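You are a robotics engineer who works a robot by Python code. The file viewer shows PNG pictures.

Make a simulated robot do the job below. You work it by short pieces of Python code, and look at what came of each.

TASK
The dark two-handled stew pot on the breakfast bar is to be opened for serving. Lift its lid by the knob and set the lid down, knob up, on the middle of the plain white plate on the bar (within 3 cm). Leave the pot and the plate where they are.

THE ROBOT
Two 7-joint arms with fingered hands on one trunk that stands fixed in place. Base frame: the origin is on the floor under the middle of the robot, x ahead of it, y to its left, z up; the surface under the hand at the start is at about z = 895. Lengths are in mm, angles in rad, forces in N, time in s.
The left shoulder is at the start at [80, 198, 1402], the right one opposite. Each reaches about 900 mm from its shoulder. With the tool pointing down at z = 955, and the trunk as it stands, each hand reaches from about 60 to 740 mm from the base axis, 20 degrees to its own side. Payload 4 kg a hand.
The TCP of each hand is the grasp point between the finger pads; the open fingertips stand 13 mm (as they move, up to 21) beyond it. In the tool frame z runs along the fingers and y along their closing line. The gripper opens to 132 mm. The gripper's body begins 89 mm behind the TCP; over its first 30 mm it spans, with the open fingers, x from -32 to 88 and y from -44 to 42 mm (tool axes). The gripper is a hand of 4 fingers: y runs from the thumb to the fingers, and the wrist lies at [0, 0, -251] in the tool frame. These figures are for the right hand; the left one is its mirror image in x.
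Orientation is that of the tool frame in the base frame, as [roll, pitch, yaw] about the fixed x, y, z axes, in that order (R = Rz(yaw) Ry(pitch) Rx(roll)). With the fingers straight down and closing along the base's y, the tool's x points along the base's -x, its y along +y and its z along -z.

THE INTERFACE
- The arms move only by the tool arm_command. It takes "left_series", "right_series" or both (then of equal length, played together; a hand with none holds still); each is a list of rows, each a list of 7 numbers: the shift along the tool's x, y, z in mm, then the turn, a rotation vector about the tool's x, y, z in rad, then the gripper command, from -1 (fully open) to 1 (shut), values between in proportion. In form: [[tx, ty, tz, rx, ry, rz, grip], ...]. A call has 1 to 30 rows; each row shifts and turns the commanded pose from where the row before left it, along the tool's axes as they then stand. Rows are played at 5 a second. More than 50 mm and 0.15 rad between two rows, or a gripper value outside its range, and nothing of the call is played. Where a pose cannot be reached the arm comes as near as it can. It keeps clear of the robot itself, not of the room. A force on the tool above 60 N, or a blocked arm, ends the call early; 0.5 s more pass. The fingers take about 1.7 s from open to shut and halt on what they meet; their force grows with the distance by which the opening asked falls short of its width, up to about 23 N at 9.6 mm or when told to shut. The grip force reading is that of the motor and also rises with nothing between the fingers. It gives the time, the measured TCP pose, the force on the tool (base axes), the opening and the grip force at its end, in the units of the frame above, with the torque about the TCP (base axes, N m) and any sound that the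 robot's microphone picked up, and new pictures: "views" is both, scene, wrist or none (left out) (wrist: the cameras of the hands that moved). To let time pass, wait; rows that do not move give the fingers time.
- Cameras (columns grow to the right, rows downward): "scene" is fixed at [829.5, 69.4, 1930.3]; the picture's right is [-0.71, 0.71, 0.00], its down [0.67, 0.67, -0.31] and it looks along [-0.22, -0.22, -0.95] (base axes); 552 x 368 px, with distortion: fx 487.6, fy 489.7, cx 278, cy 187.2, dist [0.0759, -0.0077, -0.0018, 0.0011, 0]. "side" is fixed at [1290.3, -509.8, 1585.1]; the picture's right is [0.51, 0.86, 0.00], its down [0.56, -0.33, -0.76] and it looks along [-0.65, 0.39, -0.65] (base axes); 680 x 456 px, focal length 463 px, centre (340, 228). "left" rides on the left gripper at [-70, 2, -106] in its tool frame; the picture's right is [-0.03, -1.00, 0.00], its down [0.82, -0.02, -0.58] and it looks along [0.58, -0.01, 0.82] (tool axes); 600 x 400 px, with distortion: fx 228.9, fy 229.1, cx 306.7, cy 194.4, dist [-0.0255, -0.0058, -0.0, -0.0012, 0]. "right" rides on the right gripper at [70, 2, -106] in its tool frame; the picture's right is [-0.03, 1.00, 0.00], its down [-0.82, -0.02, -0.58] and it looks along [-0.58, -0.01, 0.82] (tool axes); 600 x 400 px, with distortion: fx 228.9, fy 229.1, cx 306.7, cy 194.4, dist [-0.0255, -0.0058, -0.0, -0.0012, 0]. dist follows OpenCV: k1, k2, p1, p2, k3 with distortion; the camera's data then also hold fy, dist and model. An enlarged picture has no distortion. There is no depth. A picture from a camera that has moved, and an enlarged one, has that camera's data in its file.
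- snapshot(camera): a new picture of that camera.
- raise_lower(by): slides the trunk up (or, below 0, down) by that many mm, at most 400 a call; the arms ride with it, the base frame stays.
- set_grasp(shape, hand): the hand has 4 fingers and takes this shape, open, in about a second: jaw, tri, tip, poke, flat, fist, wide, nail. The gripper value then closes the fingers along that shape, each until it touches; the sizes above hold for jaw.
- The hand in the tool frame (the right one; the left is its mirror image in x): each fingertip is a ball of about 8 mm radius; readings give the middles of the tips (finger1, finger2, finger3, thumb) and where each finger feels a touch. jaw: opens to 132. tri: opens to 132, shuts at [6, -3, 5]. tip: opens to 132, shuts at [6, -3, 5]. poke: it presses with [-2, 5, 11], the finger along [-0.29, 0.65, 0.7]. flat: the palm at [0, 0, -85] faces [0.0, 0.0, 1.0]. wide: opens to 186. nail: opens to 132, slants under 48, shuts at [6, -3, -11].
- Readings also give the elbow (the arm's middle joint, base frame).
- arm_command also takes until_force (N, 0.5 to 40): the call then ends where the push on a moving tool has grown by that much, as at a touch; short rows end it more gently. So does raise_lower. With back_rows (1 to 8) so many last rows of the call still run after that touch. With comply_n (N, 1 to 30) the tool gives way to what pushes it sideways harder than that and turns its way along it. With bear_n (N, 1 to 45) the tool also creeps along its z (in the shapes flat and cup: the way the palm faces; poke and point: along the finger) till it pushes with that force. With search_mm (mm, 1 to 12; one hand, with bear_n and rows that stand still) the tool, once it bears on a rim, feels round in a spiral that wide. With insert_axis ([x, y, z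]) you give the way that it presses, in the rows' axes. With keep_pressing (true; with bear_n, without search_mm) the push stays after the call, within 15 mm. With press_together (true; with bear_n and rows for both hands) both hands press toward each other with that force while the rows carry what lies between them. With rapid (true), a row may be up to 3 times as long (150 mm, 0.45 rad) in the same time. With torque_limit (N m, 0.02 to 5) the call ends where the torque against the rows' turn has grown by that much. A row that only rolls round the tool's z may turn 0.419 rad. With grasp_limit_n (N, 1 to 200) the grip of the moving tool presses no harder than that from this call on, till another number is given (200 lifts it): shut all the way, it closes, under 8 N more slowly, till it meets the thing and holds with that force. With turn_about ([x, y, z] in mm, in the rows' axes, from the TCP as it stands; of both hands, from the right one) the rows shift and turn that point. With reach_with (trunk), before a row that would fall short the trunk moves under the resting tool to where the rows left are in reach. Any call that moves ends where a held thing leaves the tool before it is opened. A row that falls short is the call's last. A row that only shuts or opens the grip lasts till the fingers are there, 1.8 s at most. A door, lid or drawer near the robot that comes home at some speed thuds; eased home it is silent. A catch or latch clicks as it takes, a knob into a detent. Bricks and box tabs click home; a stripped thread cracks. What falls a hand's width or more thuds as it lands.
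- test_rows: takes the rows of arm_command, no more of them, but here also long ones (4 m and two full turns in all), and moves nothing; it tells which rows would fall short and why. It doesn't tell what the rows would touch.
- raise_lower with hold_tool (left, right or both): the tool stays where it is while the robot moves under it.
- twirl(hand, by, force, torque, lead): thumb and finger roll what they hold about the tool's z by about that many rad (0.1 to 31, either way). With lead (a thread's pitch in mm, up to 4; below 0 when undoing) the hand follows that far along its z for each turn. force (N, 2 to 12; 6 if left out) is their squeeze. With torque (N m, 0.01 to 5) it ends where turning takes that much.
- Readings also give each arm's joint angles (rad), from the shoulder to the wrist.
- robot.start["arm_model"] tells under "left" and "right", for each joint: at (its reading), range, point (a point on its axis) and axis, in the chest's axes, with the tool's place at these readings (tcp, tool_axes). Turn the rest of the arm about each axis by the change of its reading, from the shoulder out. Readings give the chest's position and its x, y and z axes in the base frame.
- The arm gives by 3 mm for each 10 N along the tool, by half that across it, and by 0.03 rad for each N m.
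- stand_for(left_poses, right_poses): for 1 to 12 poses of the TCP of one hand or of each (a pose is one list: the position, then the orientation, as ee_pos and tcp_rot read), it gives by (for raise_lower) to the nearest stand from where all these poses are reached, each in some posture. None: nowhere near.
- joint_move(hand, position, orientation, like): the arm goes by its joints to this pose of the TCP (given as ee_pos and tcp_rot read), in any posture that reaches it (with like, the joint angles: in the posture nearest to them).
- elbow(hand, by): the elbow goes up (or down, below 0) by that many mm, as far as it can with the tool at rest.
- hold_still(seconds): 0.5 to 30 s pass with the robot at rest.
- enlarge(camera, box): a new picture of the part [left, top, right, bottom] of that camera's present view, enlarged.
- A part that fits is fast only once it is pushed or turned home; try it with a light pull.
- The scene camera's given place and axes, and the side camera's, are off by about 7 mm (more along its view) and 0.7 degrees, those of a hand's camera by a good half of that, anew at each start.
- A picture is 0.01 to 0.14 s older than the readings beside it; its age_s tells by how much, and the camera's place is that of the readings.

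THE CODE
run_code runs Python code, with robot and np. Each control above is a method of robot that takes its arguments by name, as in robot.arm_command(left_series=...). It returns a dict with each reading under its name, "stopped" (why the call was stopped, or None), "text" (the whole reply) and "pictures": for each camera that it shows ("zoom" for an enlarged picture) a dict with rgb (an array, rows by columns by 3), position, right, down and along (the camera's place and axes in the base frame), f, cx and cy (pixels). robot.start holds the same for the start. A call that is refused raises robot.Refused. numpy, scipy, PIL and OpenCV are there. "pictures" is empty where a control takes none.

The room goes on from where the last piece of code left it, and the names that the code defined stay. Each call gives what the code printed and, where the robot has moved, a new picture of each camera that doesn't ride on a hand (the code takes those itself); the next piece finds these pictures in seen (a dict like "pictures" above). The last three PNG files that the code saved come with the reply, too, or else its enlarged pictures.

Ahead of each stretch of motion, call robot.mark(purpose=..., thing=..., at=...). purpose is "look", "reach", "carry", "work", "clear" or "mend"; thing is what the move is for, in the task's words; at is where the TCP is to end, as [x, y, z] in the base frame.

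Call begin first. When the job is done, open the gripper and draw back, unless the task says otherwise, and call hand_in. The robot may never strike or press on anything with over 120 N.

Request:
begin()

```text
The code runs in /workdir/runs/start0.
clock: 0.0
left_ee_pos: [600.3, 187.9, 1120.9]
left_tcp_rot: [-3.14, 0.0, 3.141]
left_contact_force: [-0.2, 0.0, -1.1]
left_ft_torque: [0.02, -0.01, 0.03]
left_finger_gap: 132.0
left_finger_force: 0.0
left_shape: jaw
left_fingertips: [[-17.7, 73.9, 4.6], [17.4, 73.8, 4.3], [18.6, -74.2, 5.3], [-18.2, -74.3, 5.0]]
left_joint angles: [-0.017, 0.344, 1.211, 0.456, 2.004, 2.688, -2.691]
left_elbow: [303.5, 192.0, 1276.9]
right_ee_pos: [562.8, -301.2, 1209.1]
right_tcp_rot: [3.14, -0.002, 3.141]
right_contact_force: [-0.2, 0.7, 0.0]
right_ft_torque: [-0.02, 0.02, -0.02]
right_finger_gap: 131.9
right_finger_force: 0.1
right_shape: jaw
right_fingertips: [[18.1, 74.0, 4.6], [-18.0, 73.8, 4.6], [-18.0, -74.3, 5.4], [17.8, -73.7, 5.0]]
right_joint angles: [0.213, 0.407, 1.595, 0.061, 1.845, 2.862, 0.061]
right_elbow: [279.8, -241.8, 1351.7]
trunk travel left (down, up): [-811.0, 29.0]
chest position: [4.8, -0.1, 1401.0]
chest axes: [[1.0, 0.0, -0.0031], [0.0, 1.0, 0.0004], [0.0031, -0.0004, 1.0]]
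at 0 s; pictures: scene, side
```

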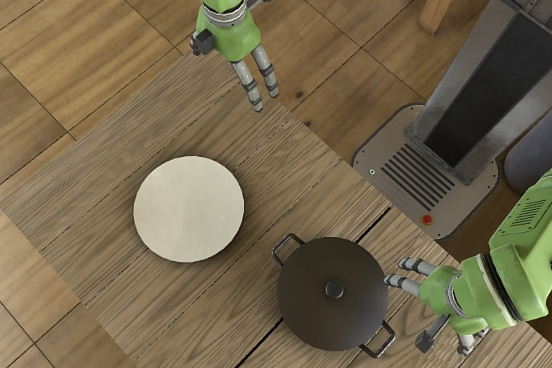

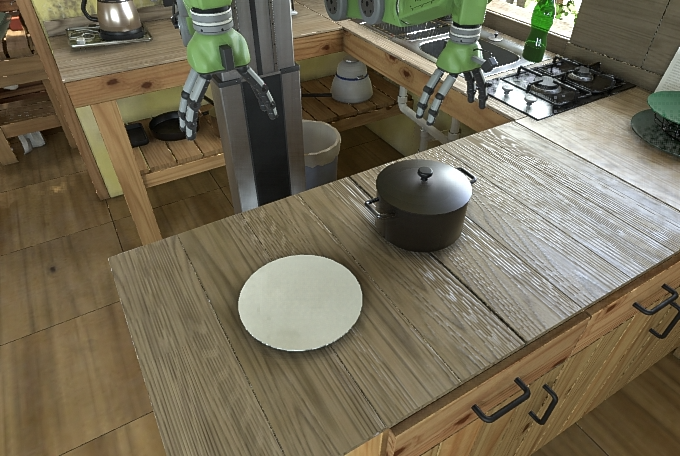

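```python
import numpy as np, cv2
from PIL import Image
st=robot.start
print(st.keys())
for k,v in st['pictures'].items():
    print(k,{a:(b if a!='rgb' else b.shape) for a,b in v.items()})
print(st['arm_model'])
z1=robot.enlarge(camera='scene',box=[260,220,410,368])
z2=robot.enlarge(camera='side',box=[355,140,485,260])
for z in (z1,z2):
    print({a:(b if a!='rgb' else b.shape) for a,b in z['pictures']['zoom'].items()})
```

```text
dict_keys(['stopped', 'text', 'clock', 'left_ee_pos', 'left_tcp_rot', 'left_contact_force', 'left_ft_torque', 'left_finger_gap', 'left_finger_force', 'left_shape', 'left_fingertips', 'left_joint angles', 'left_elbow', 'right_ee_pos', 'right_tcp_rot', 'right_contact_force', 'right_ft_torque', 'right_finger_gap', 'right_finger_force', 'right_shape', 'right_fingertips', 'right_joint angles', 'right_elbow', 'trunk travel left (down, up)', 'chest position', 'chest axes', 'pictures', 'arm_model'])
scene {'position': array([ 829.5,   69.4, 1930.3]), 'right': array([-0.7073,  0.7069,  0.    ]), 'down': array([ 0.6732,  0.6735, -0.3053]), 'along': array([-0.2159, -0.216 , -0.9522]), 'f': 487.6, 'cx': 278.0, 'cy': 187.2, 'fy': 489.7, 'dist': array([ 0.0759, -0.0077, -0.0018,  0.0011,  0.    ]), 'model': 'radial', 'age_s': 0.058, 'rgb': (368, 552, 3)}
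right {'position': array([ 493.8, -299. , 1317. ]), 'right': array([ 0.0269,  0.9997, -0.0014]), 'down': array([ 0.8162, -0.0212,  0.5773]), 'along': array([ 0.5771, -0.0167, -0.8165]), 'f': 228.9, 'cx': 306.7, 'cy': 194.4, 'fy': 229.1, 'dist': array([-0.0255, -0.0058, -0.    , -0.0012,  0.    ]), 'model': 'radial', 'age_s': 0.028, 'rgb': (400, 600, 3)}
left {'position': array([ 671. ,  190.6, 1227. ]), 'right': array([ 0.0255, -0.9997, -0.001 ]), 'down': array([-0.8148, -0.0213,  0.5792]), 'along': array([-0.579 , -0.0139, -0.8152]), 'f': 228.9, 'cx': 306.7, 'cy': 194.4, 'fy': 229.1, 'dist': array([-0.0255, -0.0058, -0.    , -0.0012,  0.    ]), 'model': 'radial', 'age_s': 0.038, 'rgb': (400, 600, 3)}
side {'position': array([1290.3, -509.8, 1585.1]), 'right': array([0.5113, 0.8594, 0.    ]), 'down': array([ 0.5596, -0.333 , -0.7589]), 'along': array([-0.6522,  0.3881, -0.6512]), 'f': 463.2, 'cx': 340.0, 'cy': 228.0, 'age_s': 0.05, 'rgb': (456, 680, 3)}
{'left': {'at': [-0.01676, 0.34418, 1.21091, 0.45571, 2.00416, 2.68711, -2.69147], 'range': [[-1.8675, 1.8675], [-1.15192, 2.16421], [-0.45379, 1.65806], [0.03491, 2.56563], [-2.86234, 2.86234], [-2.86234, 2.86234], [-3.00197, 3.00197]], 'point': [[75.3, 198.1, 100.4], [75.6, 198.0, 0.3], [132.8, 197.0, -157.6], [301.1, 194.2, -123.7], [404.8, 192.5, -114.4], [592.2, 189.4, -25.5], [592.6, 189.3, -95.5]], 'axis': [[-0.0031, 0.0004, 1.0], [-0.0167, -0.9999, 0.0003], [-0.0167, -0.9999, 0.0003], [-0.0167, -0.9999, 0.0003], [-0.9033, 0.015, -0.4287], [-0.7826, 0.3769, 0.4955], [-0.0057, 0.0008, 1.0]], 'slides': [False, False, False, False, False, False, False], 'tcp': [593.6, 189.2, -276.8], 'tool_axes': [[-1.0, -0.0002, -0.0057], [-0.0002, 1.0, -0.0008], [0.0057, -0.0008, -1.0]]}, 'right': {'at': [0.21241, 0.40649, 1.5961, 0.06039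, 1.84481, 2.86269, 0.06144], 'range': [[-1.8675, 1.8675], [-1.15192, 2.16421], [-0.45379, 1.65806], [0.03491, 2.56563], [-2.86234, 2.86234], [-2.86234, 2.86234], [-3.00197, 3.00197]], 'point': [[75.3, -197.0, 100.5], [75.6, -197.0, 0.4], [141.0, -211.1, -153.6], [275.1, -240.0, -50.2], [375.8, -261.8, -35.5], [554.2, -300.3, 63.2], [554.6, -300.3, -6.8]], 'axis': [[0.0031, -0.0004, -1.0], [-0.2109, -0.9775, -0.0003], [-0.2109, -0.9775, -0.0003], [-0.2109, -0.9775, -0.0003], [0.86, -0.1857, 0.4753], [0.8669, 0.0529, -0.4957], [0.0052, -0.0004, -1.0]], 'slides': [False, False, False, False, False, False, False], 'tcp': [555.5, -300.4, -188.2], 'tool_axes': [[-1.0, 0.0, -0.0052], [0.0, 1.0, -0.0004], [0.0052, -0.0004, -1.0]]}}
{'position': array([ 829.5,   69.4, 1930.3]), 'right': array([-0.7073,  0.7069,  0.    ]), 'down': array([ 0.6732,  0.6735, -0.3053]), 'along': array([-0.2159, -0.216 , -0.9522]), 'f': 1242.7, 'cx': 131.6, 'cy': -83.1, 'age_s': 0.058, 'rgb': (372, 552, 3)}
{'position': array([1290.3, -509.8, 1585.1]), 'right': array([0.5113, 0.8594, 0.    ]), 'down': array([ 0.5596, -0.333 , -0.7589]), 'along': array([-0.6522,  0.3881, -0.6512]), 'f': 1760.2, 'cx': 36.0, 'cy': 334.4, 'age_s': 0.05, 'rgb': (456, 680, 3)}
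at 0 s; pictures: 002_zoom.png, 003_zoom.png
```

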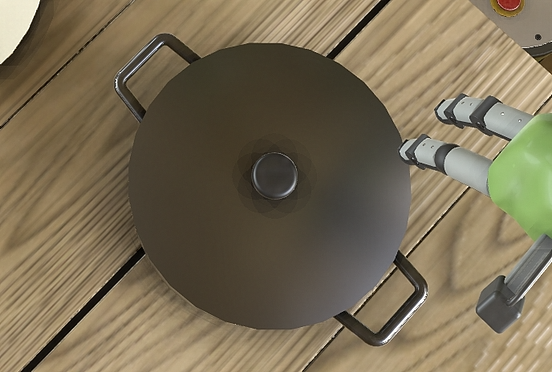

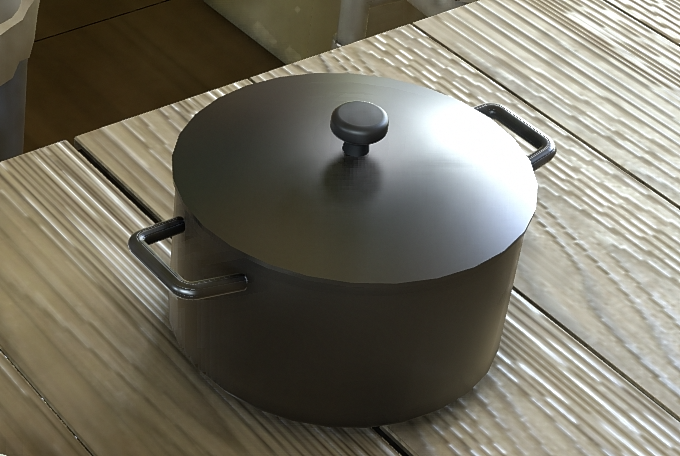

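```python
def ray(c,u,v):
    if 'dist' in c:
        K=np.array([[c['f'],0,c['cx']],[0,c.get('fy',c['f']),c['cy']],[0,0,1]])
        x,y=cv2.undistortPoints(np.array([[[u,v]]],float),K,np.array(c['dist']))[0,0]
    else:
        x,y=(u-c['cx'])/c['f'],(v-c['cy'])/c['f']
    d=c['right']*x+c['down']*y+c['along']
    return np.array(c['position'],float),d/np.linalg.norm(d)
def proj(c,P):
    P=np.atleast_2d(P)-c['position']
    Q=np.stack([P@c['right'],P@c['down'],P@c['along']],1)
    K=np.array([[c['f'],0,c['cx']],[0,c.get('fy',c['f']),c['cy']],[0,0,1]])
    return cv2.projectPoints(Q,np.zeros(3),np.zeros(3),K,np.array(c.get('dist',np.zeros(5))))[0][:,0]
def onz(c,u,v,z):
    o,d=ray(c,u,v); return o+d*(z-o[2])/d[2]
def tri(rs):
    A=np.zeros((3,3));b=np.zeros(3)
    for o,d in rs:
        M=np.eye(3)-np.outer(d,d);A+=M;b+=M@o
    p=np.linalg.solve(A,b)
    return p,[np.linalg.norm(np.cross(p-o,d)) for o,d in rs]
Z1=z1['pictures']['zoom'];Z2=z2['pictures']['zoom']
print(tri([ray(Z1,274,175),ray(Z2,360,116)]))
P=st['pictures']
Image.fromarray(P['left']['rgb']).resize((1200,800),Image.LANCZOS).save('l.png')
Image.fromarray(P['right']['rgb']).resize((1200,800),Image.LANCZOS).save('r.png')
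z3=robot.enlarge(camera='side',box=[403,158,448,188]);Z3=z3['pictures']['zoom']
Image.fromarray(Z3['rgb']).save('k.png')
```

```text
(array([ 685.69779424,   67.9233592 , 1041.95160661]), [np.float64(8.521837864087315), np.float64(8.521837864087434)])
at 0 s; pictures: l.png, r.png, k.png
```

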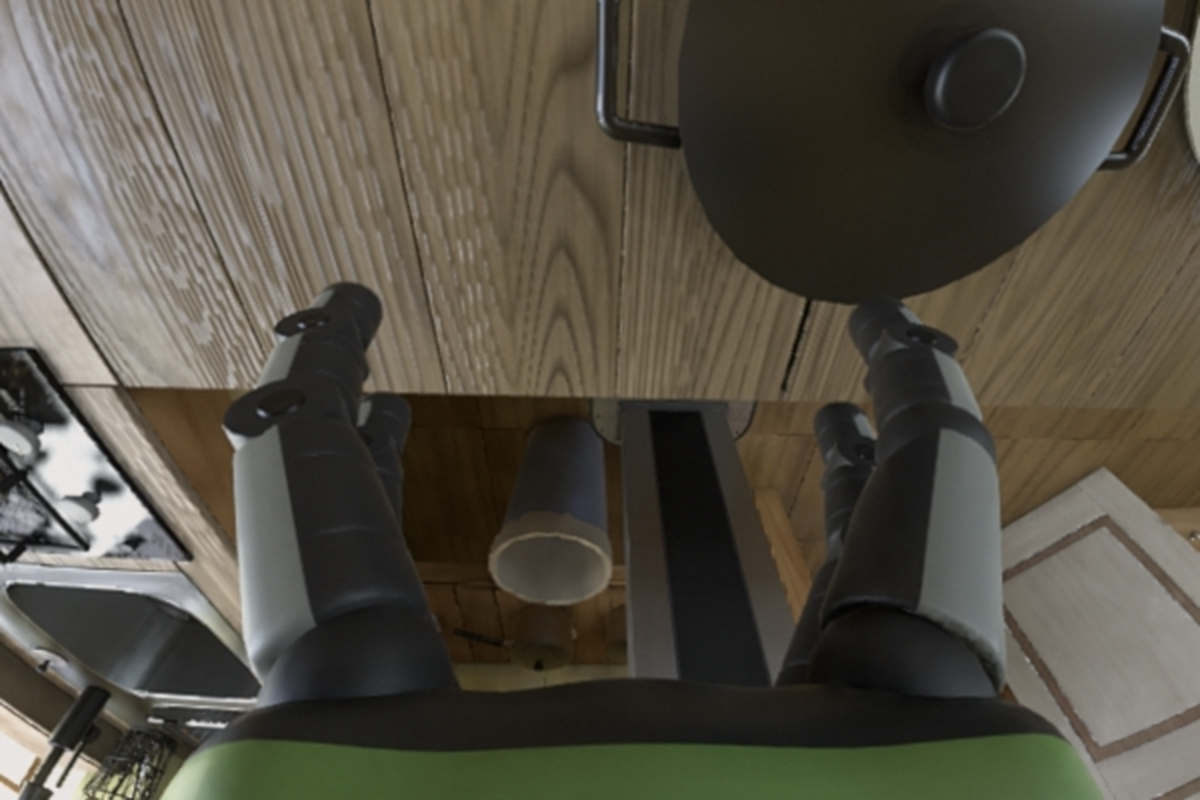

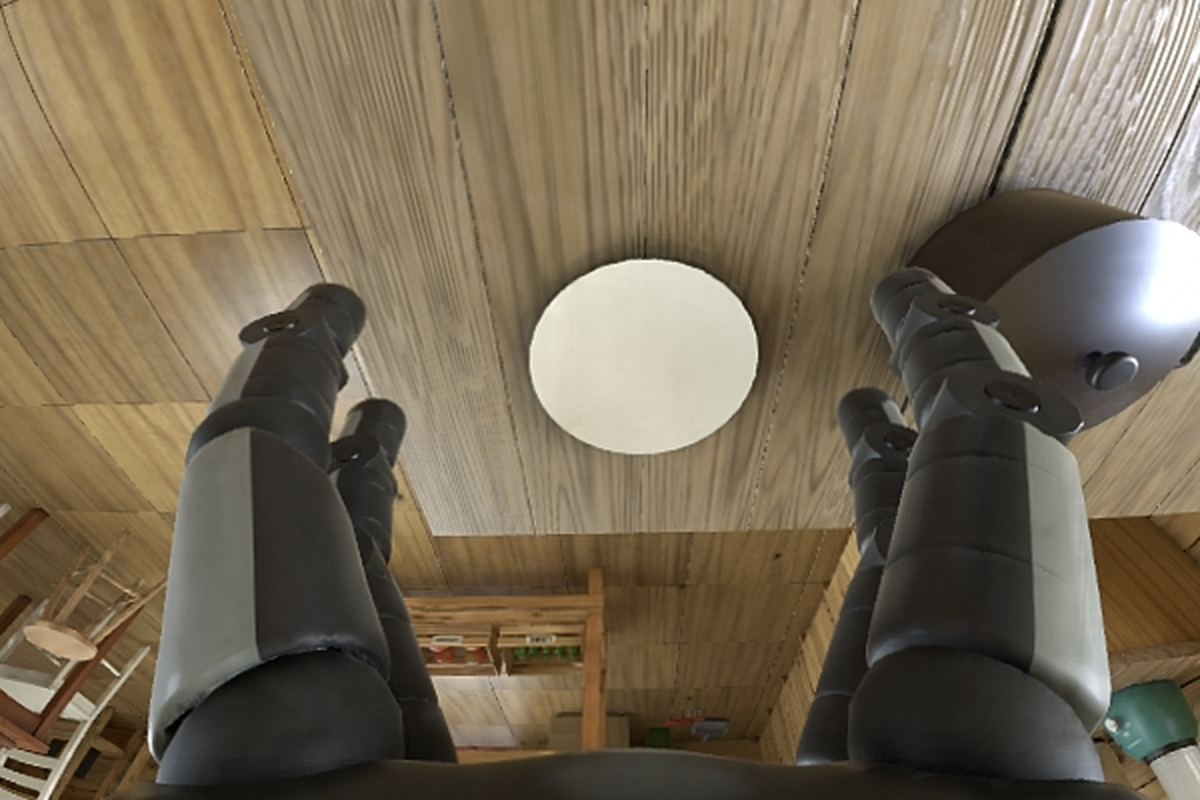

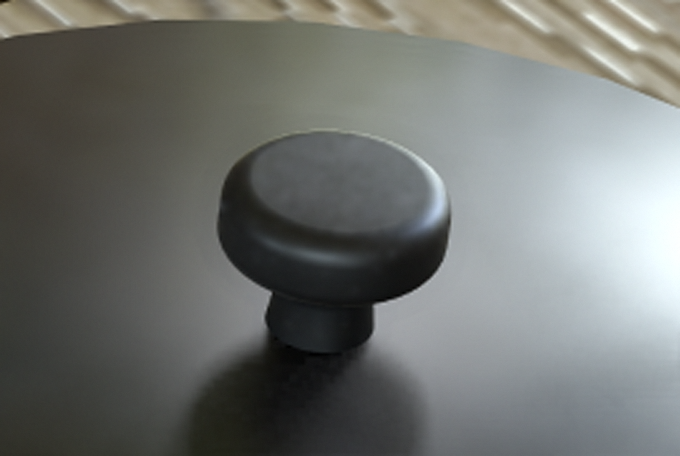

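```python
z4=robot.enlarge(camera='left',box=[440,0,545,70]);Z4=z4['pictures']['zoom']
z5=robot.enlarge(camera='right',box=[515,158,599,214]);Z5=z5['pictures']['zoom']
z6=robot.enlarge(camera='scene',box=[310,273,358,305]);Z6=z6['pictures']['zoom']
for Z in (Z3,Z4,Z5,Z6): print({a:(b if a!='rgb' else b.shape) for a,b in Z.items()})
```

```text
{'position': array([1290.3, -509.8, 1585.1]), 'right': array([0.5113, 0.8594, 0.    ]), 'down': array([ 0.5596, -0.333 , -0.7589]), 'along': array([-0.6522,  0.3881, -0.6512]), 'f': 6999.7, 'cx': -952.0, 'cy': 1059.1, 'age_s': 0.05, 'rgb': (456, 680, 3)}
{'position': array([ 671. ,  190.6, 1227. ]), 'right': array([ 0.0255, -0.9997, -0.001 ]), 'down': array([-0.8148, -0.0213,  0.5792]), 'along': array([-0.579 , -0.0139, -0.8152]), 'f': 1061.2, 'cx': -621.6, 'cy': 984.2, 'age_s': 0.038, 'rgb': (396, 600, 3)}
{'position': array([ 493.8, -299. , 1317. ]), 'right': array([ 0.0269,  0.9997, -0.0014]), 'down': array([ 0.8162, -0.0212,  0.5773]), 'along': array([ 0.5771, -0.0167, -0.8165]), 'f': 1351.0, 'cx': -1268.5, 'cy': 251.6, 'age_s': 0.028, 'rgb': (396, 600, 3)}
{'position': array([ 829.5,   69.4, 1930.3]), 'right': array([-0.7073,  0.7069,  0.    ]), 'down': array([ 0.6732,  0.6735, -0.3053]), 'along': array([-0.2159, -0.216 , -0.9522]), 'f': 5629.3, 'cx': -367.5, 'cy': -980.0, 'age_s': 0.058, 'rgb': (372, 552, 3)}
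at 0 s; pictures: 005_zoom.png, 006_zoom.png, 007_zoom.png
```

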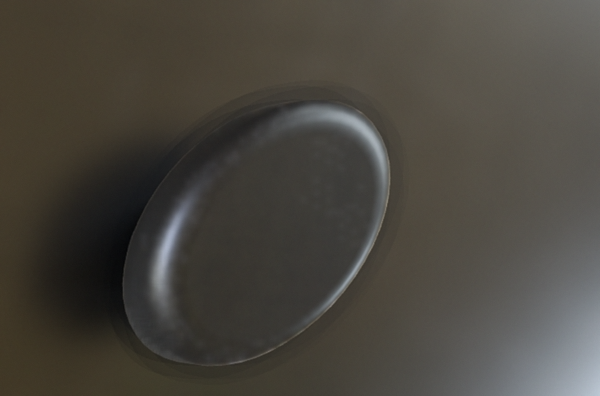

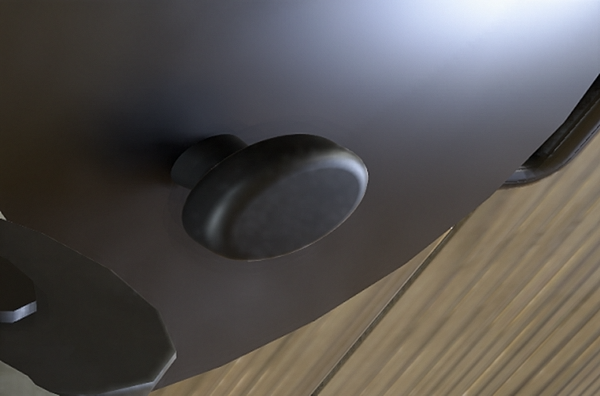

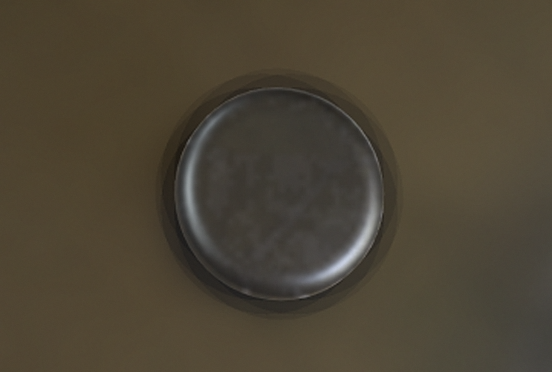

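```python
rs=dict(side=ray(Z3,340,183),left=ray(Z4,275,228),right=ray(Z5,293,211),scene=ray(Z6,278,189))
print(tri(list(rs.values())))
import itertools
for a,b in itertools.combinations(rs,2): print(a,b,tri([rs[a],rs[b]]))
for n in (3,):
  for cmb in itertools.combinations(rs,n): print(cmb,tri([rs[a] for a in cmb]))
# plate
from scipy.optimize import least_squares
def plate_edge(c,seed):
    im=c['rgb'].astype(np.uint8)
    hsv=cv2.cvtColor(im,cv2.COLOR_RGB2HSV)
    g=cv2.cvtColor(im,cv2.COLOR_RGB2GRAY)
    ref=g[seed[1],seed[0]]
    m=((im[...,2].astype(int)>im[seed[1],seed[0],2]*0.76)).astype(np.uint8)
    m=cv2.morphologyEx(m,cv2.MORPH_OPEN,np.ones((5,5),np.uint8))
    n,l=cv2.connectedComponents(m)
    mm=(l==l[seed[1],seed[0]]).astype(np.uint8)
    cs,_=cv2.findContours(mm,cv2.RETR_EXTERNAL,cv2.CHAIN_APPROX_NONE)
    return max(cs,key=len)[:,0]
def circ(pts):
    A=np.c_[2*pts[:,:2],np.ones(len(pts))];b=(pts[:,:2]**2).sum(1)
    s=np.linalg.lstsq(A,b,rcond=None)[0];r=np.sqrt(s[2]+s[0]**2+s[1]**2)
    return s[:2].round(1),round(r,1),np.std(np.linalg.norm(pts[:,:2]-s[:2],axis=1)).round(2)
E={}
for k,seed in (('scene',(190,208)),('side',(300,303)),('right',(322,178))):
    E[k]=plate_edge(P[k],seed)
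    for z in (895,905,915,925):
        print(k,z,circ(np.array([onz(P[k],u,v,z) for u,v in E[k][::3]])))
z7=robot.enlarge(camera='side',box=[225,245,375,360]);Z7=z7['pictures']['zoom']
z8=robot.enlarge(camera='right',box=[250,120,400,240]);Z8=z8['pictures']['zoom']
```

```text
(array([ 681.97058814,   68.18747972, 1044.89191739]), [np.float64(6.042268481456444), np.float64(7.852216940655546), np.float64(2.383057225341891), np.float64(11.72773794042784)])
side left (array([ 675.5535608 ,   64.59948037, 1041.92344062]), [np.float64(1.3665441498612845), np.float64(1.3665441498614328)])
side right (array([ 680.6209234 ,   63.1718409 , 1047.65888995]), [np.float64(3.066395532129832), np.float64(3.0663955321298473)])
side scene (array([ 685.92454446,   68.02344301, 1043.33458745]), [np.float64(8.412574354655119), np.float64(8.412574354654975)])
left right (array([ 677.49689181,   66.73807169, 1048.8118249 ]), [np.float64(3.3795313639106768), np.float64(3.3795313639106617)])
left scene (array([ 683.56065922,   71.36204468, 1048.47843731]), [np.float64(9.613648206152442), np.float64(9.613648206152424)])
right scene (array([ 689.09448241,   75.38158071, 1040.83947044]), [np.float64(3.1691387366326196), np.float64(3.1691387366327826)])
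('side', 'left', 'right') (array([ 677.9837624 ,   65.13270836, 1045.98407549]), [np.float64(3.297593415979788), np.float64(3.70161000810054), np.float64(4.4645216777694845)])
('side', 'left', 'scene') (array([ 681.44272117,   67.62065094, 1042.6724369 ]), [np.float64(4.9820068618634705), np.float64(7.580151039726853), np.float64(12.167333197848363)])
('side', 'right', 'scene') (array([ 684.94148837,   69.19464839, 1044.1810933 ]), [np.float64(8.534057176646199), np.float64(2.8516336461343057), np.float64(8.584516758428197)])
('left', 'right', 'scene') (array([ 683.31054326,   70.69792114, 1046.4079635 ]), [np.float64(9.542836067060078), np.float64(0.4576815788240139), np.float64(9.731764393372488)])
scene 895 (array([ 765.5, -272.2]), np.float64(119.0), np.float64(0.67))
scene 905 (array([ 766.2, -268.9]), np.float64(117.8), np.float64(0.66))
scene 915 (array([ 766.8, -265.6]), np.float64(116.7), np.float64(0.66))
scene 925 (array([ 767.4, -262.3]), np.float64(115.5), np.float64(0.65))
side 895 (array([ 738.1, -271.5]), np.float64(119.7), np.float64(0.72))
side 905 (array([ 746.1, -275. ]), np.float64(117.9), np.float64(0.71))
side 915 (array([ 754.1, -278.4]), np.float64(116.2), np.float64(0.7))
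side 925 (array([ 762.1, -281.9]), np.float64(114.5), np.float64(0.69))
right 895 (array([ 766.8, -275.4]), np.float64(123.3), np.float64(0.66))
right 905 (array([ 760.3, -275.9]), np.float64(120.4), np.float64(0.64))
right 915 (array([ 753.8, -276.5]), np.float64(117.4), np.float64(0.63))
right 925 (array([ 747.4, -277. ]), np.float64(114.5), np.float64(0.61))
at 0 s; pictures: 008_zoom.png, 009_zoom.png
```

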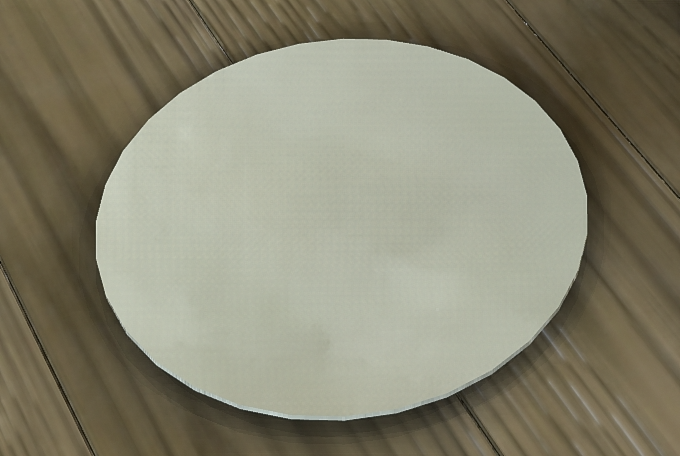

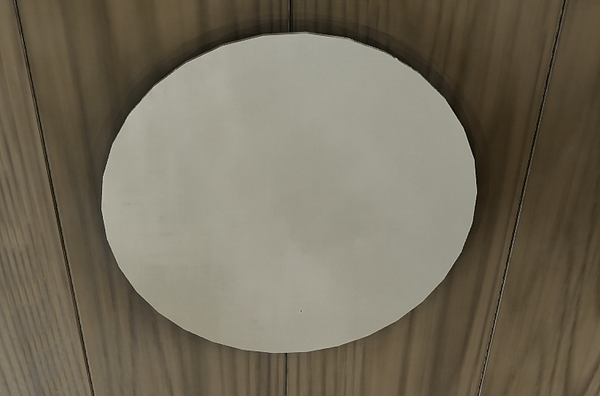

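```python
lid_side=[(173,165),(190,125),(232,95),(280,79),(335,73),(400,81),(460,102),(510,137),(537,180),(530,222),(497,255),(440,278),(385,283),(320,278),(255,259),(205,228),(180,196)]
lid_scene=[(129,170),(137,125),(165,85),(205,57),(262,43),(320,54),(370,88),(400,135),(411,190),(402,245),(370,292),(325,320),(270,329),(215,316),(165,280),(138,232)]
lid_left=[(688/2,10/2),(679/2,90/2),(686/2,170/2),(715/2,240/2),(765/2,284/2),(830/2,302/2),(930/2,292/2),(1010/2,250/2),(1080/2,192/2),(1135/2,115/2),(1162/2,30/2)]
for z in (995,1000,1005,1010,1015):
    print(z,circ(np.array([onz(Z2,u,v,z) for u,v in lid_side])),circ(np.array([onz(Z1,u,v,z) for u,v in lid_scene])),circ(np.array([onz(P['left'],u,v,z) for u,v in lid_left])))
print('stem base',tri([ray(Z3,320,323),ray(Z5,208,165)]))
pi=np.pi
for yaw in (pi,):
    poses=[[678,65,1110,pi,0,yaw],[678,65,1043,pi,0,yaw],[755,-275,1060,pi,0,yaw],[755,-275,950,pi,0,yaw]]
    for h in ('right','left'):
        try:
            r=robot.stand_for(**{h+'_poses':poses});print(h,r['text'])
        except Exception as e: print(h,e)
```

```text
995 (array([668.5,  73.5]), np.float64(103.8), np.float64(0.79)) (array([690.4,  74.6]), np.float64(104.6), np.float64(0.65)) (array([672.3,  57.5]), np.float64(106.1), np.float64(0.97))
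1000 (array([673.8,  68.6]), np.float64(102.9), np.float64(0.78)) (array([691.2,  74.6]), np.float64(104.0), np.float64(0.65)) (array([672.3,  60.4]), np.float64(103.8), np.float64(0.95))
1005 (array([679.1,  63.6]), np.float64(102.1), np.float64(0.78)) (array([691.9,  74.5]), np.float64(103.4), np.float64(0.64)) (array([672.3,  63.3]), np.float64(101.5), np.float64(0.93))
1010 (array([684.3,  58.7]), np.float64(101.2), np.float64(0.77)) (array([692.7,  74.5]), np.float64(102.9), np.float64(0.64)) (array([672.2,  66.2]), np.float64(99.3), np.float64(0.91))
1015 (array([689.6,  53.7]), np.float64(100.3), np.float64(0.76)) (array([693.4,  74.5]), np.float64(102.3), np.float64(0.64)) (array([672.2,  69. ]), np.float64(97.0), np.float64(0.89))
stem base (array([ 681.44630955,   62.79821035, 1025.29038015]), [np.float64(3.5707911914021637), np.float64(3.5707911914020634)])
right by: None
left by: None
at 0 s; pictures: scene, side
```

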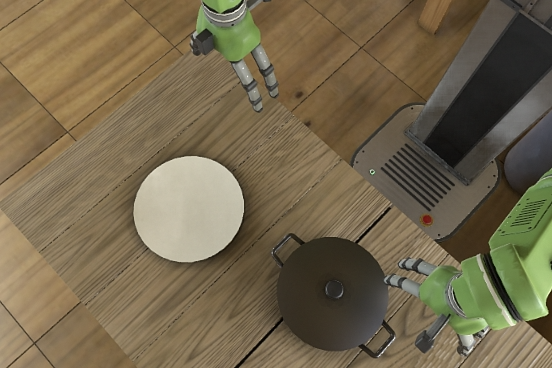

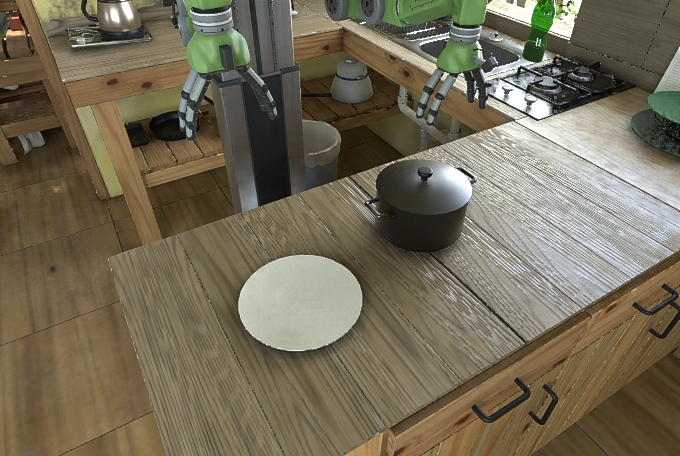

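```python
from scipy.spatial.transform import Rotation as Rot
def Rm(rpy): return Rot.from_euler('xyz',rpy).as_matrix()
def rpy(R): return Rot.from_matrix(R).as_euler('xyz').tolist()
R0=Rm([pi,0,pi])
def Rt(tilt,az,spin=0):
    # fingers lean outward by tilt toward azimuth az; spin about tool z
    return Rot.from_euler('z',az).as_matrix()@Rot.from_euler('y',-tilt).as_matrix()@R0@Rot.from_euler('z',spin).as_matrix()
print(Rt(.3,0)[:,2])
for name,p,az in (('knob',[677,65,1043],np.arctan2(263,597)),('knob up',[677,65,1100],np.arctan2(263,597)),('plate',[755,-275,950],np.arctan2(-77,675)),('plate up',[755,-275,1060],np.arctan2(-77,675))):
    out=[]
    for t in (0,5,10,15,20,25,30):
        r=robot.stand_for(right_poses=[p+rpy(Rt(np.radians(t),az))]); out.append((t,r.get('by')))
    print(name,out)
for t in (0,5,10,15,20,25,30):
    a1=np.arctan2(263,597);a2=np.arctan2(-77,675)
    poses=[p+rpy(Rt(np.radians(t),az)) for p,az in (([677,65,1043],a1),([677,65,1110],a1),([755,-275,950],a2),([755,-275,1060],a2))]
    print(t,robot.stand_for(right_poses=poses)['text'])
```

```text
[ 2.95520207e-01  1.22464680e-16 -9.55336489e-01]
knob [(0, None), (5, None), (10, -100.0), (15, -100.0), (20, -100.0), (25, -100.0), (30, -100.0)]
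knob up [(0, None), (5, None), (10, 0.0), (15, 0.0), (20, 0.0), (25, 0.0), (30, -100.0)]
plate [(0, None), (5, None), (10, None), (15, -200.0), (20, -200.0), (25, -200.0), (30, -200.0)]
plate up [(0, None), (5, None), (10, None), (15, -100.0), (20, -100.0), (25, -100.0), (30, -100.0)]
0 by: None
5 by: None
10 by: None
15 by: None
20 by: -100.0
25 by: -100.0
30 by: -100.0
at 0 s; pictures: scene, side
```

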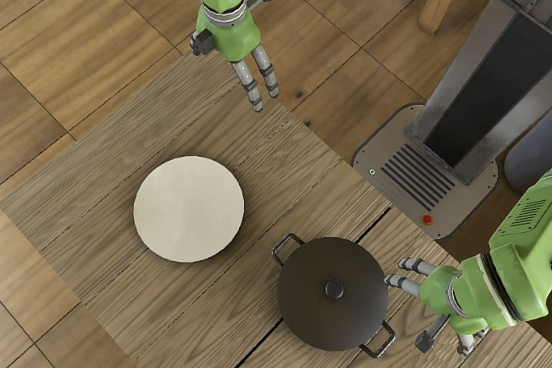

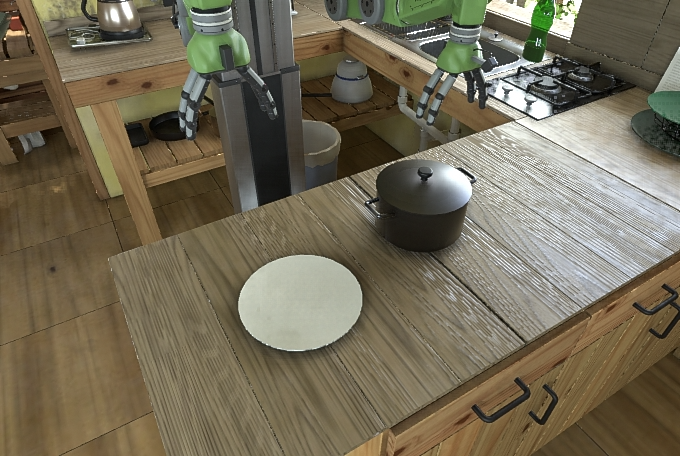

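```python
AM=st['arm_model']
def fk(h,q,dz=0,pts=False):
    m=AM[h];R=np.eye(3);t=np.zeros(3);J=[]
    for i in range(7):
        a=np.array(m['axis'][i]);a/=np.linalg.norm(a);p=np.array(m['point'][i])
        J.append(R@p+t)
        Ri=Rot.from_rotvec(a*(q[i]-m['at'][i])).as_matrix()
        t=R@(p-Ri@p)+t;R=R@Ri
    C=np.array(st['chest axes']).T;c0=np.array(st['chest position'])+[0,0,dz]
    p=C@(R@np.array(m['tcp'])+t)+c0;Rr=C@R@np.array(m['tool_axes']).T
    if pts: return p,Rr,[C@j+c0 for j in J]
    return p,Rr
print(fk('right',AM['right']['at']))
def ik(h,p,R,dz,q0):
    rg=np.array(AM[h]['range'])
    def f(q):
        pp,RR=fk(h,q,dz)
        return np.r_[pp-p,300*Rot.from_matrix(RR@R.T).as_rotvec(),0.3*(q-q0)]
    s=least_squares(f,np.clip(q0,rg[:,0]+1e-3,rg[:,1]-1e-3),bounds=(rg[:,0],rg[:,1]))
    return s.x,np.linalg.norm(s.fun[:6])
q0=np.array(AM['right']['at'])
a1=np.arctan2(263,597);a2=np.arctan2(-77,675)
np.set_printoptions(precision=2,suppress=True,linewidth=160)
for t in (10,12,14,16,18):
    for nm,p,az,dz in (('knob',[677,65,1043],a1,-100),('up',[677,65,1095],a1,-100),('plate',[755,-275,950],a2,-200),('plate',[755,-275,950],a2,-150),('plateup',[755,-275,1050],a2,-100)):
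        R=Rt(np.radians(t),az)
        q,e=ik('right',np.array(p,float),R,dz,q0)
        w=np.array(p)-251*R[:,2]
        print(t,nm,dz,q,round(e,1),'wrist dist',np.linalg.norm(w-np.array([80,-197,1401+dz])).round(0))
print('bar near edge',onz(P['scene'],300,123,895),onz(P['scene'],420,229,895),onz(P['left'],200,197,895))
```

```text
(array([ 559.71658, -300.42472, 1210.95779]), array([[-1.00001612e+00, -1.24000000e-06,  2.10000000e-03],
       [ 2.08000000e-06,  1.00000016e+00,  0.00000000e+00],
       [-2.10000000e-03,  0.00000000e+00, -1.00001628e+00]]))
10 knob -100 [-0.41  0.95  0.6   0.31  2.43  2.08  0.86] 0.0 wrist dist 608.0
10 up -100 [-0.41  1.05  0.59  0.3   2.36  2.21  0.79] 0.0 wrist dist 610.0
10 plate -200 [0.11 1.25 0.24 0.29 2.5  1.96 0.93] 0.0 wrist dist 636.0
10 plate -150 [0.11 1.2  0.2  0.29 2.56 1.83 0.99] 0.0 wrist dist 638.0
10 plateup -100 [0.11 1.25 0.24 0.29 2.5  1.96 0.93] 0.0 wrist dist 636.0
12 knob -100 [-0.41  0.88  0.68  0.33  2.44  2.07  0.87] 0.0 wrist dist 600.0
12 up -100 [-0.41  0.98  0.67  0.32  2.37  2.19  0.8 ] 0.0 wrist dist 601.0
12 plate -200 [0.11 1.14 0.38 0.29 2.5  1.96 0.93] 0.0 wrist dist 627.0
12 plate -150 [0.11 1.08 0.35 0.29 2.56 1.83 0.99] 0.0 wrist dist 630.0
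12 plateup -100 [0.11 1.14 0.38 0.29 2.5  1.96 0.93] 0.0 wrist dist 627.0
14 knob -100 [-0.41  0.82  0.74  0.35  2.46  2.04  0.88] 0.0 wrist dist 591.0
14 up -100 [-0.41  0.91  0.74  0.34  2.38  2.17  0.81] 0.0 wrist dist 592.0
14 plate -200 [0.11 1.05 0.49 0.3  2.51 1.95 0.94] 0.0 wrist dist 619.0
14 plate -150 [0.11 0.99 0.46 0.3  2.57 1.82 1.  ] 0.0 wrist dist 621.0
14 plateup -100 [0.11 1.05 0.49 0.3  2.51 1.95 0.94] 0.0 wrist dist 619.0
16 knob -100 [-0.41  0.76  0.8   0.37  2.47  2.02  0.9 ] 0.0 wrist dist 583.0
16 up -100 [-0.41  0.85  0.8   0.36  2.4   2.15  0.83] 0.0 wrist dist 584.0
16 plate -200 [0.11 0.97 0.58 0.32 2.52 1.93 0.94] 0.0 wrist dist 610.0
16 plate -150 [0.11 0.91 0.55 0.32 2.58 1.81 1.  ] 0.0 wrist dist 613.0
16 plateup -100 [0.11 0.97 0.58 0.32 2.52 1.93 0.94] 0.0 wrist dist 610.0
18 knob -100 [-0.41  0.7   0.86  0.39  2.49  1.99  0.91] 0.0 wrist dist 575.0
18 up -100 [-0.41  0.79  0.86  0.38  2.41  2.12  0.84] 0.0 wrist dist 575.0
18 plate -200 [0.11 0.9  0.65 0.33 2.53 1.91 0.95] 0.0 wrist dist 602.0
18 plate -150 [0.11 0.84 0.62 0.33 2.59 1.79 1.01] 0.0 wrist dist 605.0
18 plateup -100 [0.11 0.9  0.65 0.33 2.53 1.91 0.95] 0.0 wrist dist 602.0
bar near edge [ 448.42 -239.6   895.  ] [445.09 117.58 895.  ] [424.41 377.04 895.  ]
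at 0 s; pictures: none, as the robot has not moved
```

```python
from scipy.spatial.transform import Slerp
def rows_from(p0,Ra,poses,grips):
    rows=[];p=np.array(p0,float);R=Ra
    for (pn,Rn),g in zip(poses,grips):
        rows.append([*map(float,R.T@(np.array(pn)-p)),*map(float,Rot.from_matrix(R.T@Rn).as_rotvec()),float(g)])
        p=np.array(pn,float);R=Rn
    return rows
def ease(n):
    s=np.arange(1,n+1)/n
    return 0.5-0.5*np.cos(np.pi*s)
def line(p0,Ra,p1,Rb,ss):
    sl=Slerp([0,1],Rot.from_matrix([Ra,Rb]))
    return [(np.array(p0)*(1-s)+np.array(p1)*s,sl(min(max(s,0),1)).as_matrix()) for s in ss]
def pose(r,h): return np.array(r[h+'_ee_pos'],float),Rm(r[h+'_tcp_rot'])
T=np.radians(13)
RG=Rt(T,a1);RP=Rt(T,a2)
pr,Rr=pose(st,'right');pl,Rl=pose(st,'left')
DZ=130
pre=np.array([677,65,1043.])-62*RG[:,2]
n=14
rr=rows_from(pr,Rr,line(pr,Rr,pre+[0,0,DZ],RG,ease(n)),np.linspace(-1,0.1,n))
sl=np.r_[ease(9),np.ones(n-9)]
rl=rows_from(pl,Rl,line(pl,Rl,[550,320,1200],Rl,sl),[-1]*n)
print(np.abs(np.array(rr)).max(0),max(np.linalg.norm(np.array(rr)[:,:3],axis=1)))
print(robot.test_rows(left_series=rl,right_series=rr)['text'])
way=[(pre,RG),([677,65,1043],RG),([677,65,1100],RG),([716,-105,1095],Rt(T,(a1+a2)/2)),([755,-275,1030],RP),([755,-275,940],RP),([765,-275,940],RP)]
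way=[(np.array(p,float)+[0,0,DZ],R) for p,R in way]
print(robot.test_rows(left_series=[rl[0][:0]+[*map(float,Rl.T@(np.array([550,320,1200])-pl)),0,0,0,-1]]+[[0,0,0,0,0,0,-1]]*6,right_series=rows_from(pr,Rr,way,[0]*7))['text'])
```

```text
[20.04 37.82  1.54  0.01  0.03  0.05  1.  ] 41.76291677776162
every row is in reach
left fingertips at the last pose, as now bent (base frame): [[567.0, 395.0, 1196.0], [531.0, 395.0, 1196.0], [531.0, 247.0, 1196.0], [567.0, 247.0, 1196.0]]
right fingertips at the last pose, as now bent (base frame): [[618.0, 121.0, 1225.0], [650.0, 135.0, 1233.0], [710.0, 0.0, 1234.0], [677.0, -14.0, 1226.0]]
every row is in reach
left fingertips at the last pose, as now bent (base frame): [[567.0, 395.0, 1196.0], [531.0, 395.0, 1196.0], [531.0, 247.0, 1196.0], [567.0, 247.0, 1196.0]]
right fingertips at the last pose, as now bent (base frame): [[756.0, -199.0, 1063.0], [791.0, -203.0, 1071.0], [774.0, -350.0, 1071.0], [739.0, -346.0, 1063.0]]
at 0 s; pictures: scene, side
```

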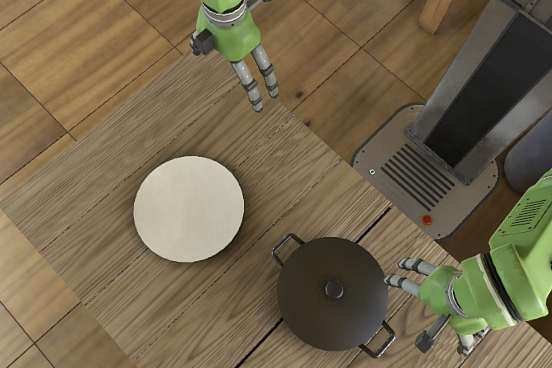

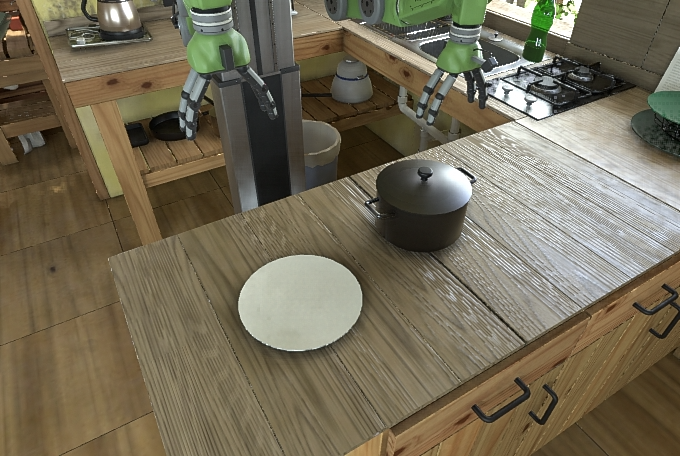

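```python
robot.mark(purpose='reach',thing='knob of the pot lid',at=[float(v) for v in pre])
r1=robot.arm_command(left_series=rl,right_series=rr,views='wrist')
print(r1['text'])
C1=r1['pictures']['right']
if r1['stopped'] is None:
    r2=robot.raise_lower(by=-DZ)
    print(r2['text'])
    C2=robot.snapshot(camera='right')['pictures']['right']
    Image.fromarray(C1['rgb']).resize((1200,800),Image.LANCZOS).save('c1.png')
    Image.fromarray(C2['rgb']).resize((1200,800),Image.LANCZOS).save('c2.png')
    print(proj(C1,[677,65,1046.]),proj(C2,[677,65,1046.]))
```

```text
clock: 4.1
left_ee_pos: [551.0, 320.7, 1199.2]
left_tcp_rot: [3.14, 0.006, 3.141]
left_contact_force: [0.4, -0.4, -0.4]
left_ft_torque: [0.02, -0.01, 0.0]
left_finger_gap: 132.0
left_finger_force: 0.0
left_shape: jaw
left_fingertips: [[-17.7, 73.9, 4.6], [17.4, 73.8, 4.3], [18.6, -74.2, 5.3], [-18.2, -74.3, 5.0]]
left_joint angles: [0.257, 0.276, 1.635, 0.127, 1.95, 2.747, -3.018]
left_elbow: [268.9, 245.9, 1344.9]
right_ee_pos: [663.6, 60.3, 1234.1]
right_tcp_rot: [-3.137, 0.225, -2.728]
right_contact_force: [0.2, 0.3, 0.5]
right_ft_torque: [0.0, 0.0, -0.03]
right_finger_gap: 58.8
right_finger_force: 0.0
right_shape: jaw
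right_fingertips: [[18.3, 37.0, 5.7], [-18.1, 36.9, 4.4], [-17.6, -36.6, 5.5], [17.7, -36.4, 4.9]]
right_joint angles: [-0.417, 0.88, 0.735, 0.499, 2.218, 2.41, 0.653]
right_elbow: [348.4, -77.0, 1353.5]
left joints allow a turn about the tool's z of: [0.0, -6.109]
right joints allow a turn about the tool's z of: [2.618, -3.84]
trunk travel left (down, up): [-811.0, 29.0]
chest position: [5.5, 1.5, 1417.6]
chest axes: [[1.0, 0.0, -0.0032], [0.0, 1.0, -0.001], [0.0032, 0.001, 1.0]]
clock: 6.2
left_ee_pos: [552.1, 320.3, 1070.6]
left_tcp_rot: [3.14, 0.006, 3.141]
left_contact_force: [0.4, 0.5, 0.4]
left_ft_torque: [0.0, 0.0, 0.0]
left_finger_gap: 132.0
left_finger_force: 0.1
left_shape: jaw
left_fingertips: [[-17.7, 73.9, 4.6], [17.4, 73.8, 4.3], [18.6, -74.2, 5.3], [-18.2, -74.3, 5.0]]
left_joint angles: [0.255, 0.269, 1.621, 0.152, 1.941, 2.758, -3.026]
left_elbow: [269.7, 246.1, 1216.5]
right_ee_pos: [662.9, 58.8, 1105.6]
right_tcp_rot: [-3.137, 0.225, -2.728]
right_contact_force: [-0.7, 0.4, -0.5]
right_ft_torque: [0.02, -0.02, -0.04]
right_finger_gap: 58.8
right_finger_force: 0.0
right_shape: jaw
right_fingertips: [[18.3, 37.0, 5.7], [-18.1, 36.9, 4.4], [-17.6, -36.6, 5.5], [17.7, -36.4, 4.9]]
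right_joint angles: [-0.417, 0.881, 0.714, 0.525, 2.213, 2.419, 0.648]
right_elbow: [353.3, -78.7, 1226.6]
trunk travel left (down, up): [-698.0, 142.0]
chest position: [4.2, 1.0, 1291.6]
chest axes: [[1.0, 0.0, -0.0032], [0.0, 1.0, -0.0011], [0.0032, 0.0011, 1.0]]
[[305.94  77.62]] [[306.54 145.75]]
at 6 s; pictures: scene, side, c1.png, c2.png
```

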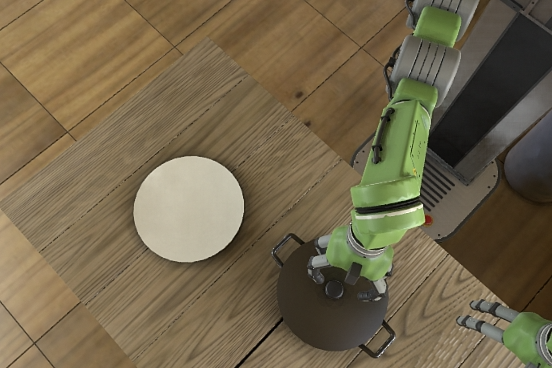

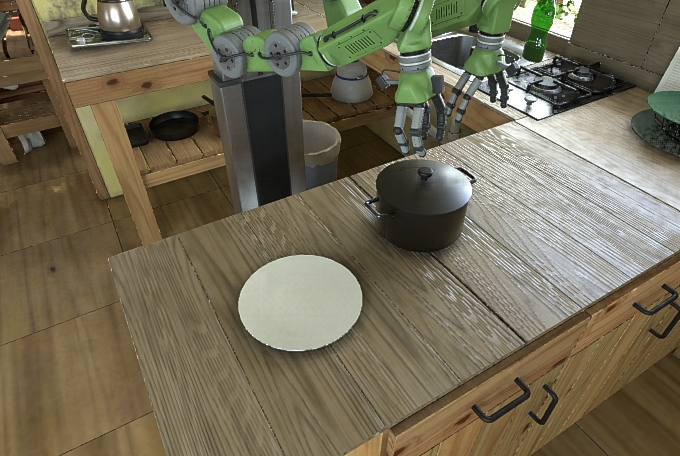

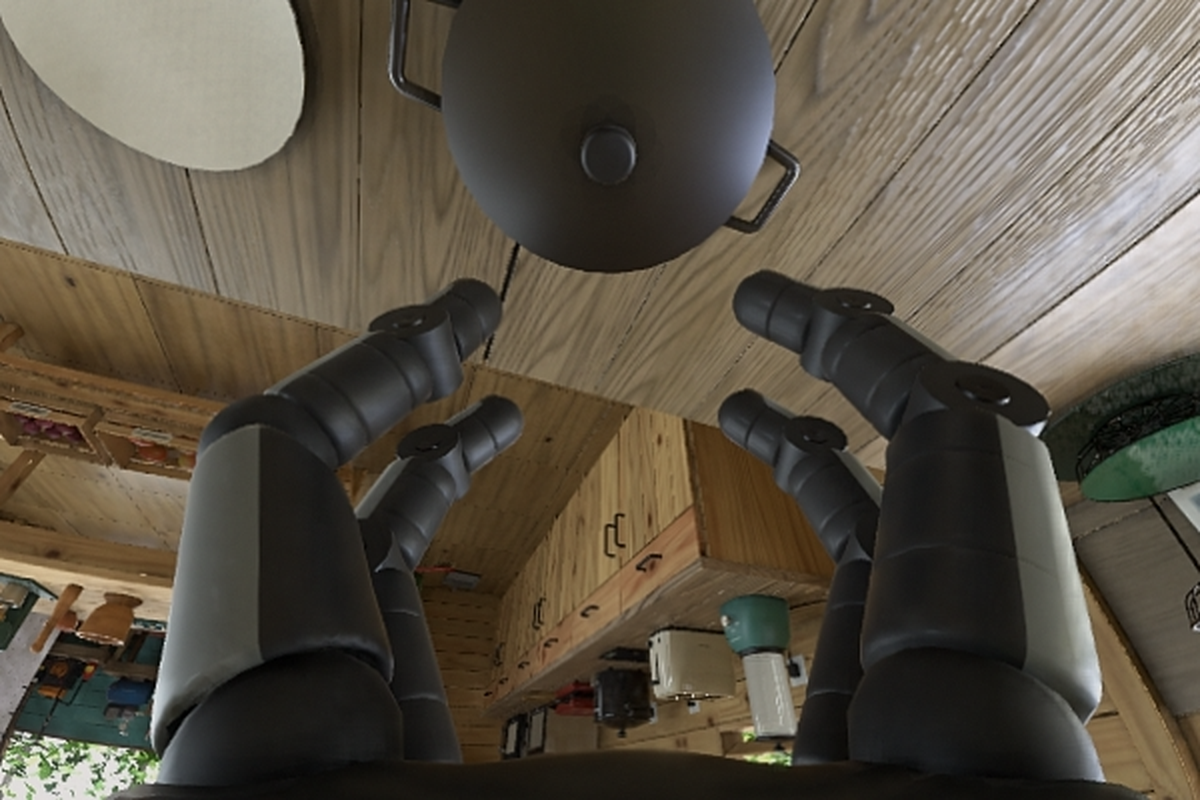

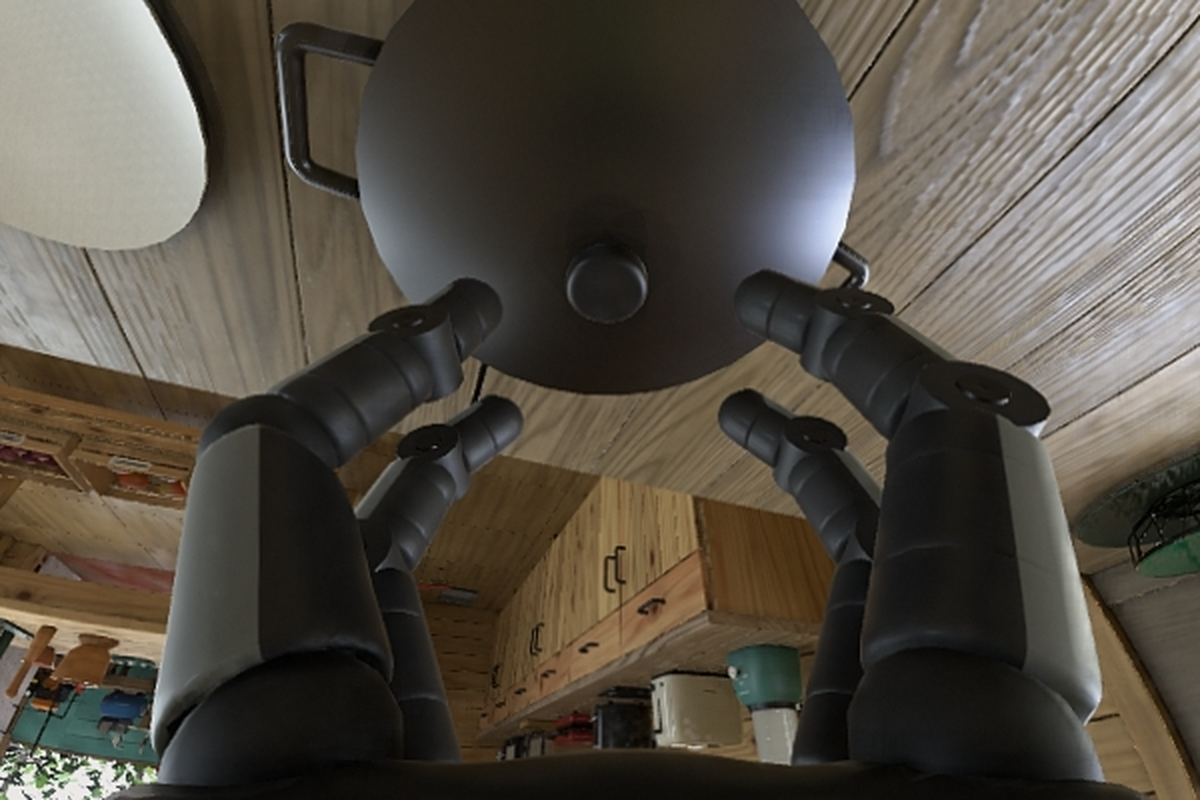

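```python
p2,R2=pose(r2,'right')
tips=np.array([p2+R2@np.array(t) for t in r2['right_fingertips']]);print(tips)
Z9=robot.enlarge(camera='right',box=[215,110,405,236])['pictures']['zoom']
Z10=robot.enlarge(camera='side',box=[370,115,475,190])['pictures']['zoom']
def draw(c,pts,rad,name,sc=2):
    im=cv2.resize(np.ascontiguousarray(c['rgb']).astype(np.uint8),None,fx=sc,fy=sc,interpolation=cv2.INTER_CUBIC)
    for p,r in zip(pts,rad):
        u=proj(c,p)[0];d=(p-c['position'])@c['along']
        ctr=(int((u[0]+.5)*sc),int((u[1]+.5)*sc))
        cv2.circle(im,ctr,2,(255,0,0),-1)
        if r: cv2.circle(im,ctr,int(r*c['f']/d*sc),(255,255,0),1)
    Image.fromarray(im).save(name)
K0=np.array([677,65,1046.])
draw(Z9,list(tips)+[K0],[8]*4+[0],'a.png');draw(Z10,list(tips)+[K0],[8]*4+[0],'b.png')
print(tri([ray(C1,304,79),ray(C2,303.5,144.5)]),tri([ray(C1,304,79),ray(C2,303.5,144.5),rs['right']]),tri([ray(C2,303.5,144.5),rs['right'],rs['left']]))
```

```text
[[ 632.9    86.01 1095.8 ]
 [ 665.17  100.07 1105.18]
 [ 694.42   32.64 1104.33]
 [ 662.71   18.94 1097.04]]
(array([ 682.31,   64.59, 1037.83]), [np.float64(0.06349073746204635), np.float64(0.06349073746213812)]) (array([ 677.14,   62.31, 1050.51]), [np.float64(0.705050807769616), np.float64(2.877518170899344), np.float64(2.3334617926246968)]) (array([ 676.94,   64.5 , 1047.79]), [np.float64(2.606363972360741), np.float64(4.056399915330563), np.float64(3.6007226274028983)])
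at 6 s; pictures: a.png, b.png
```

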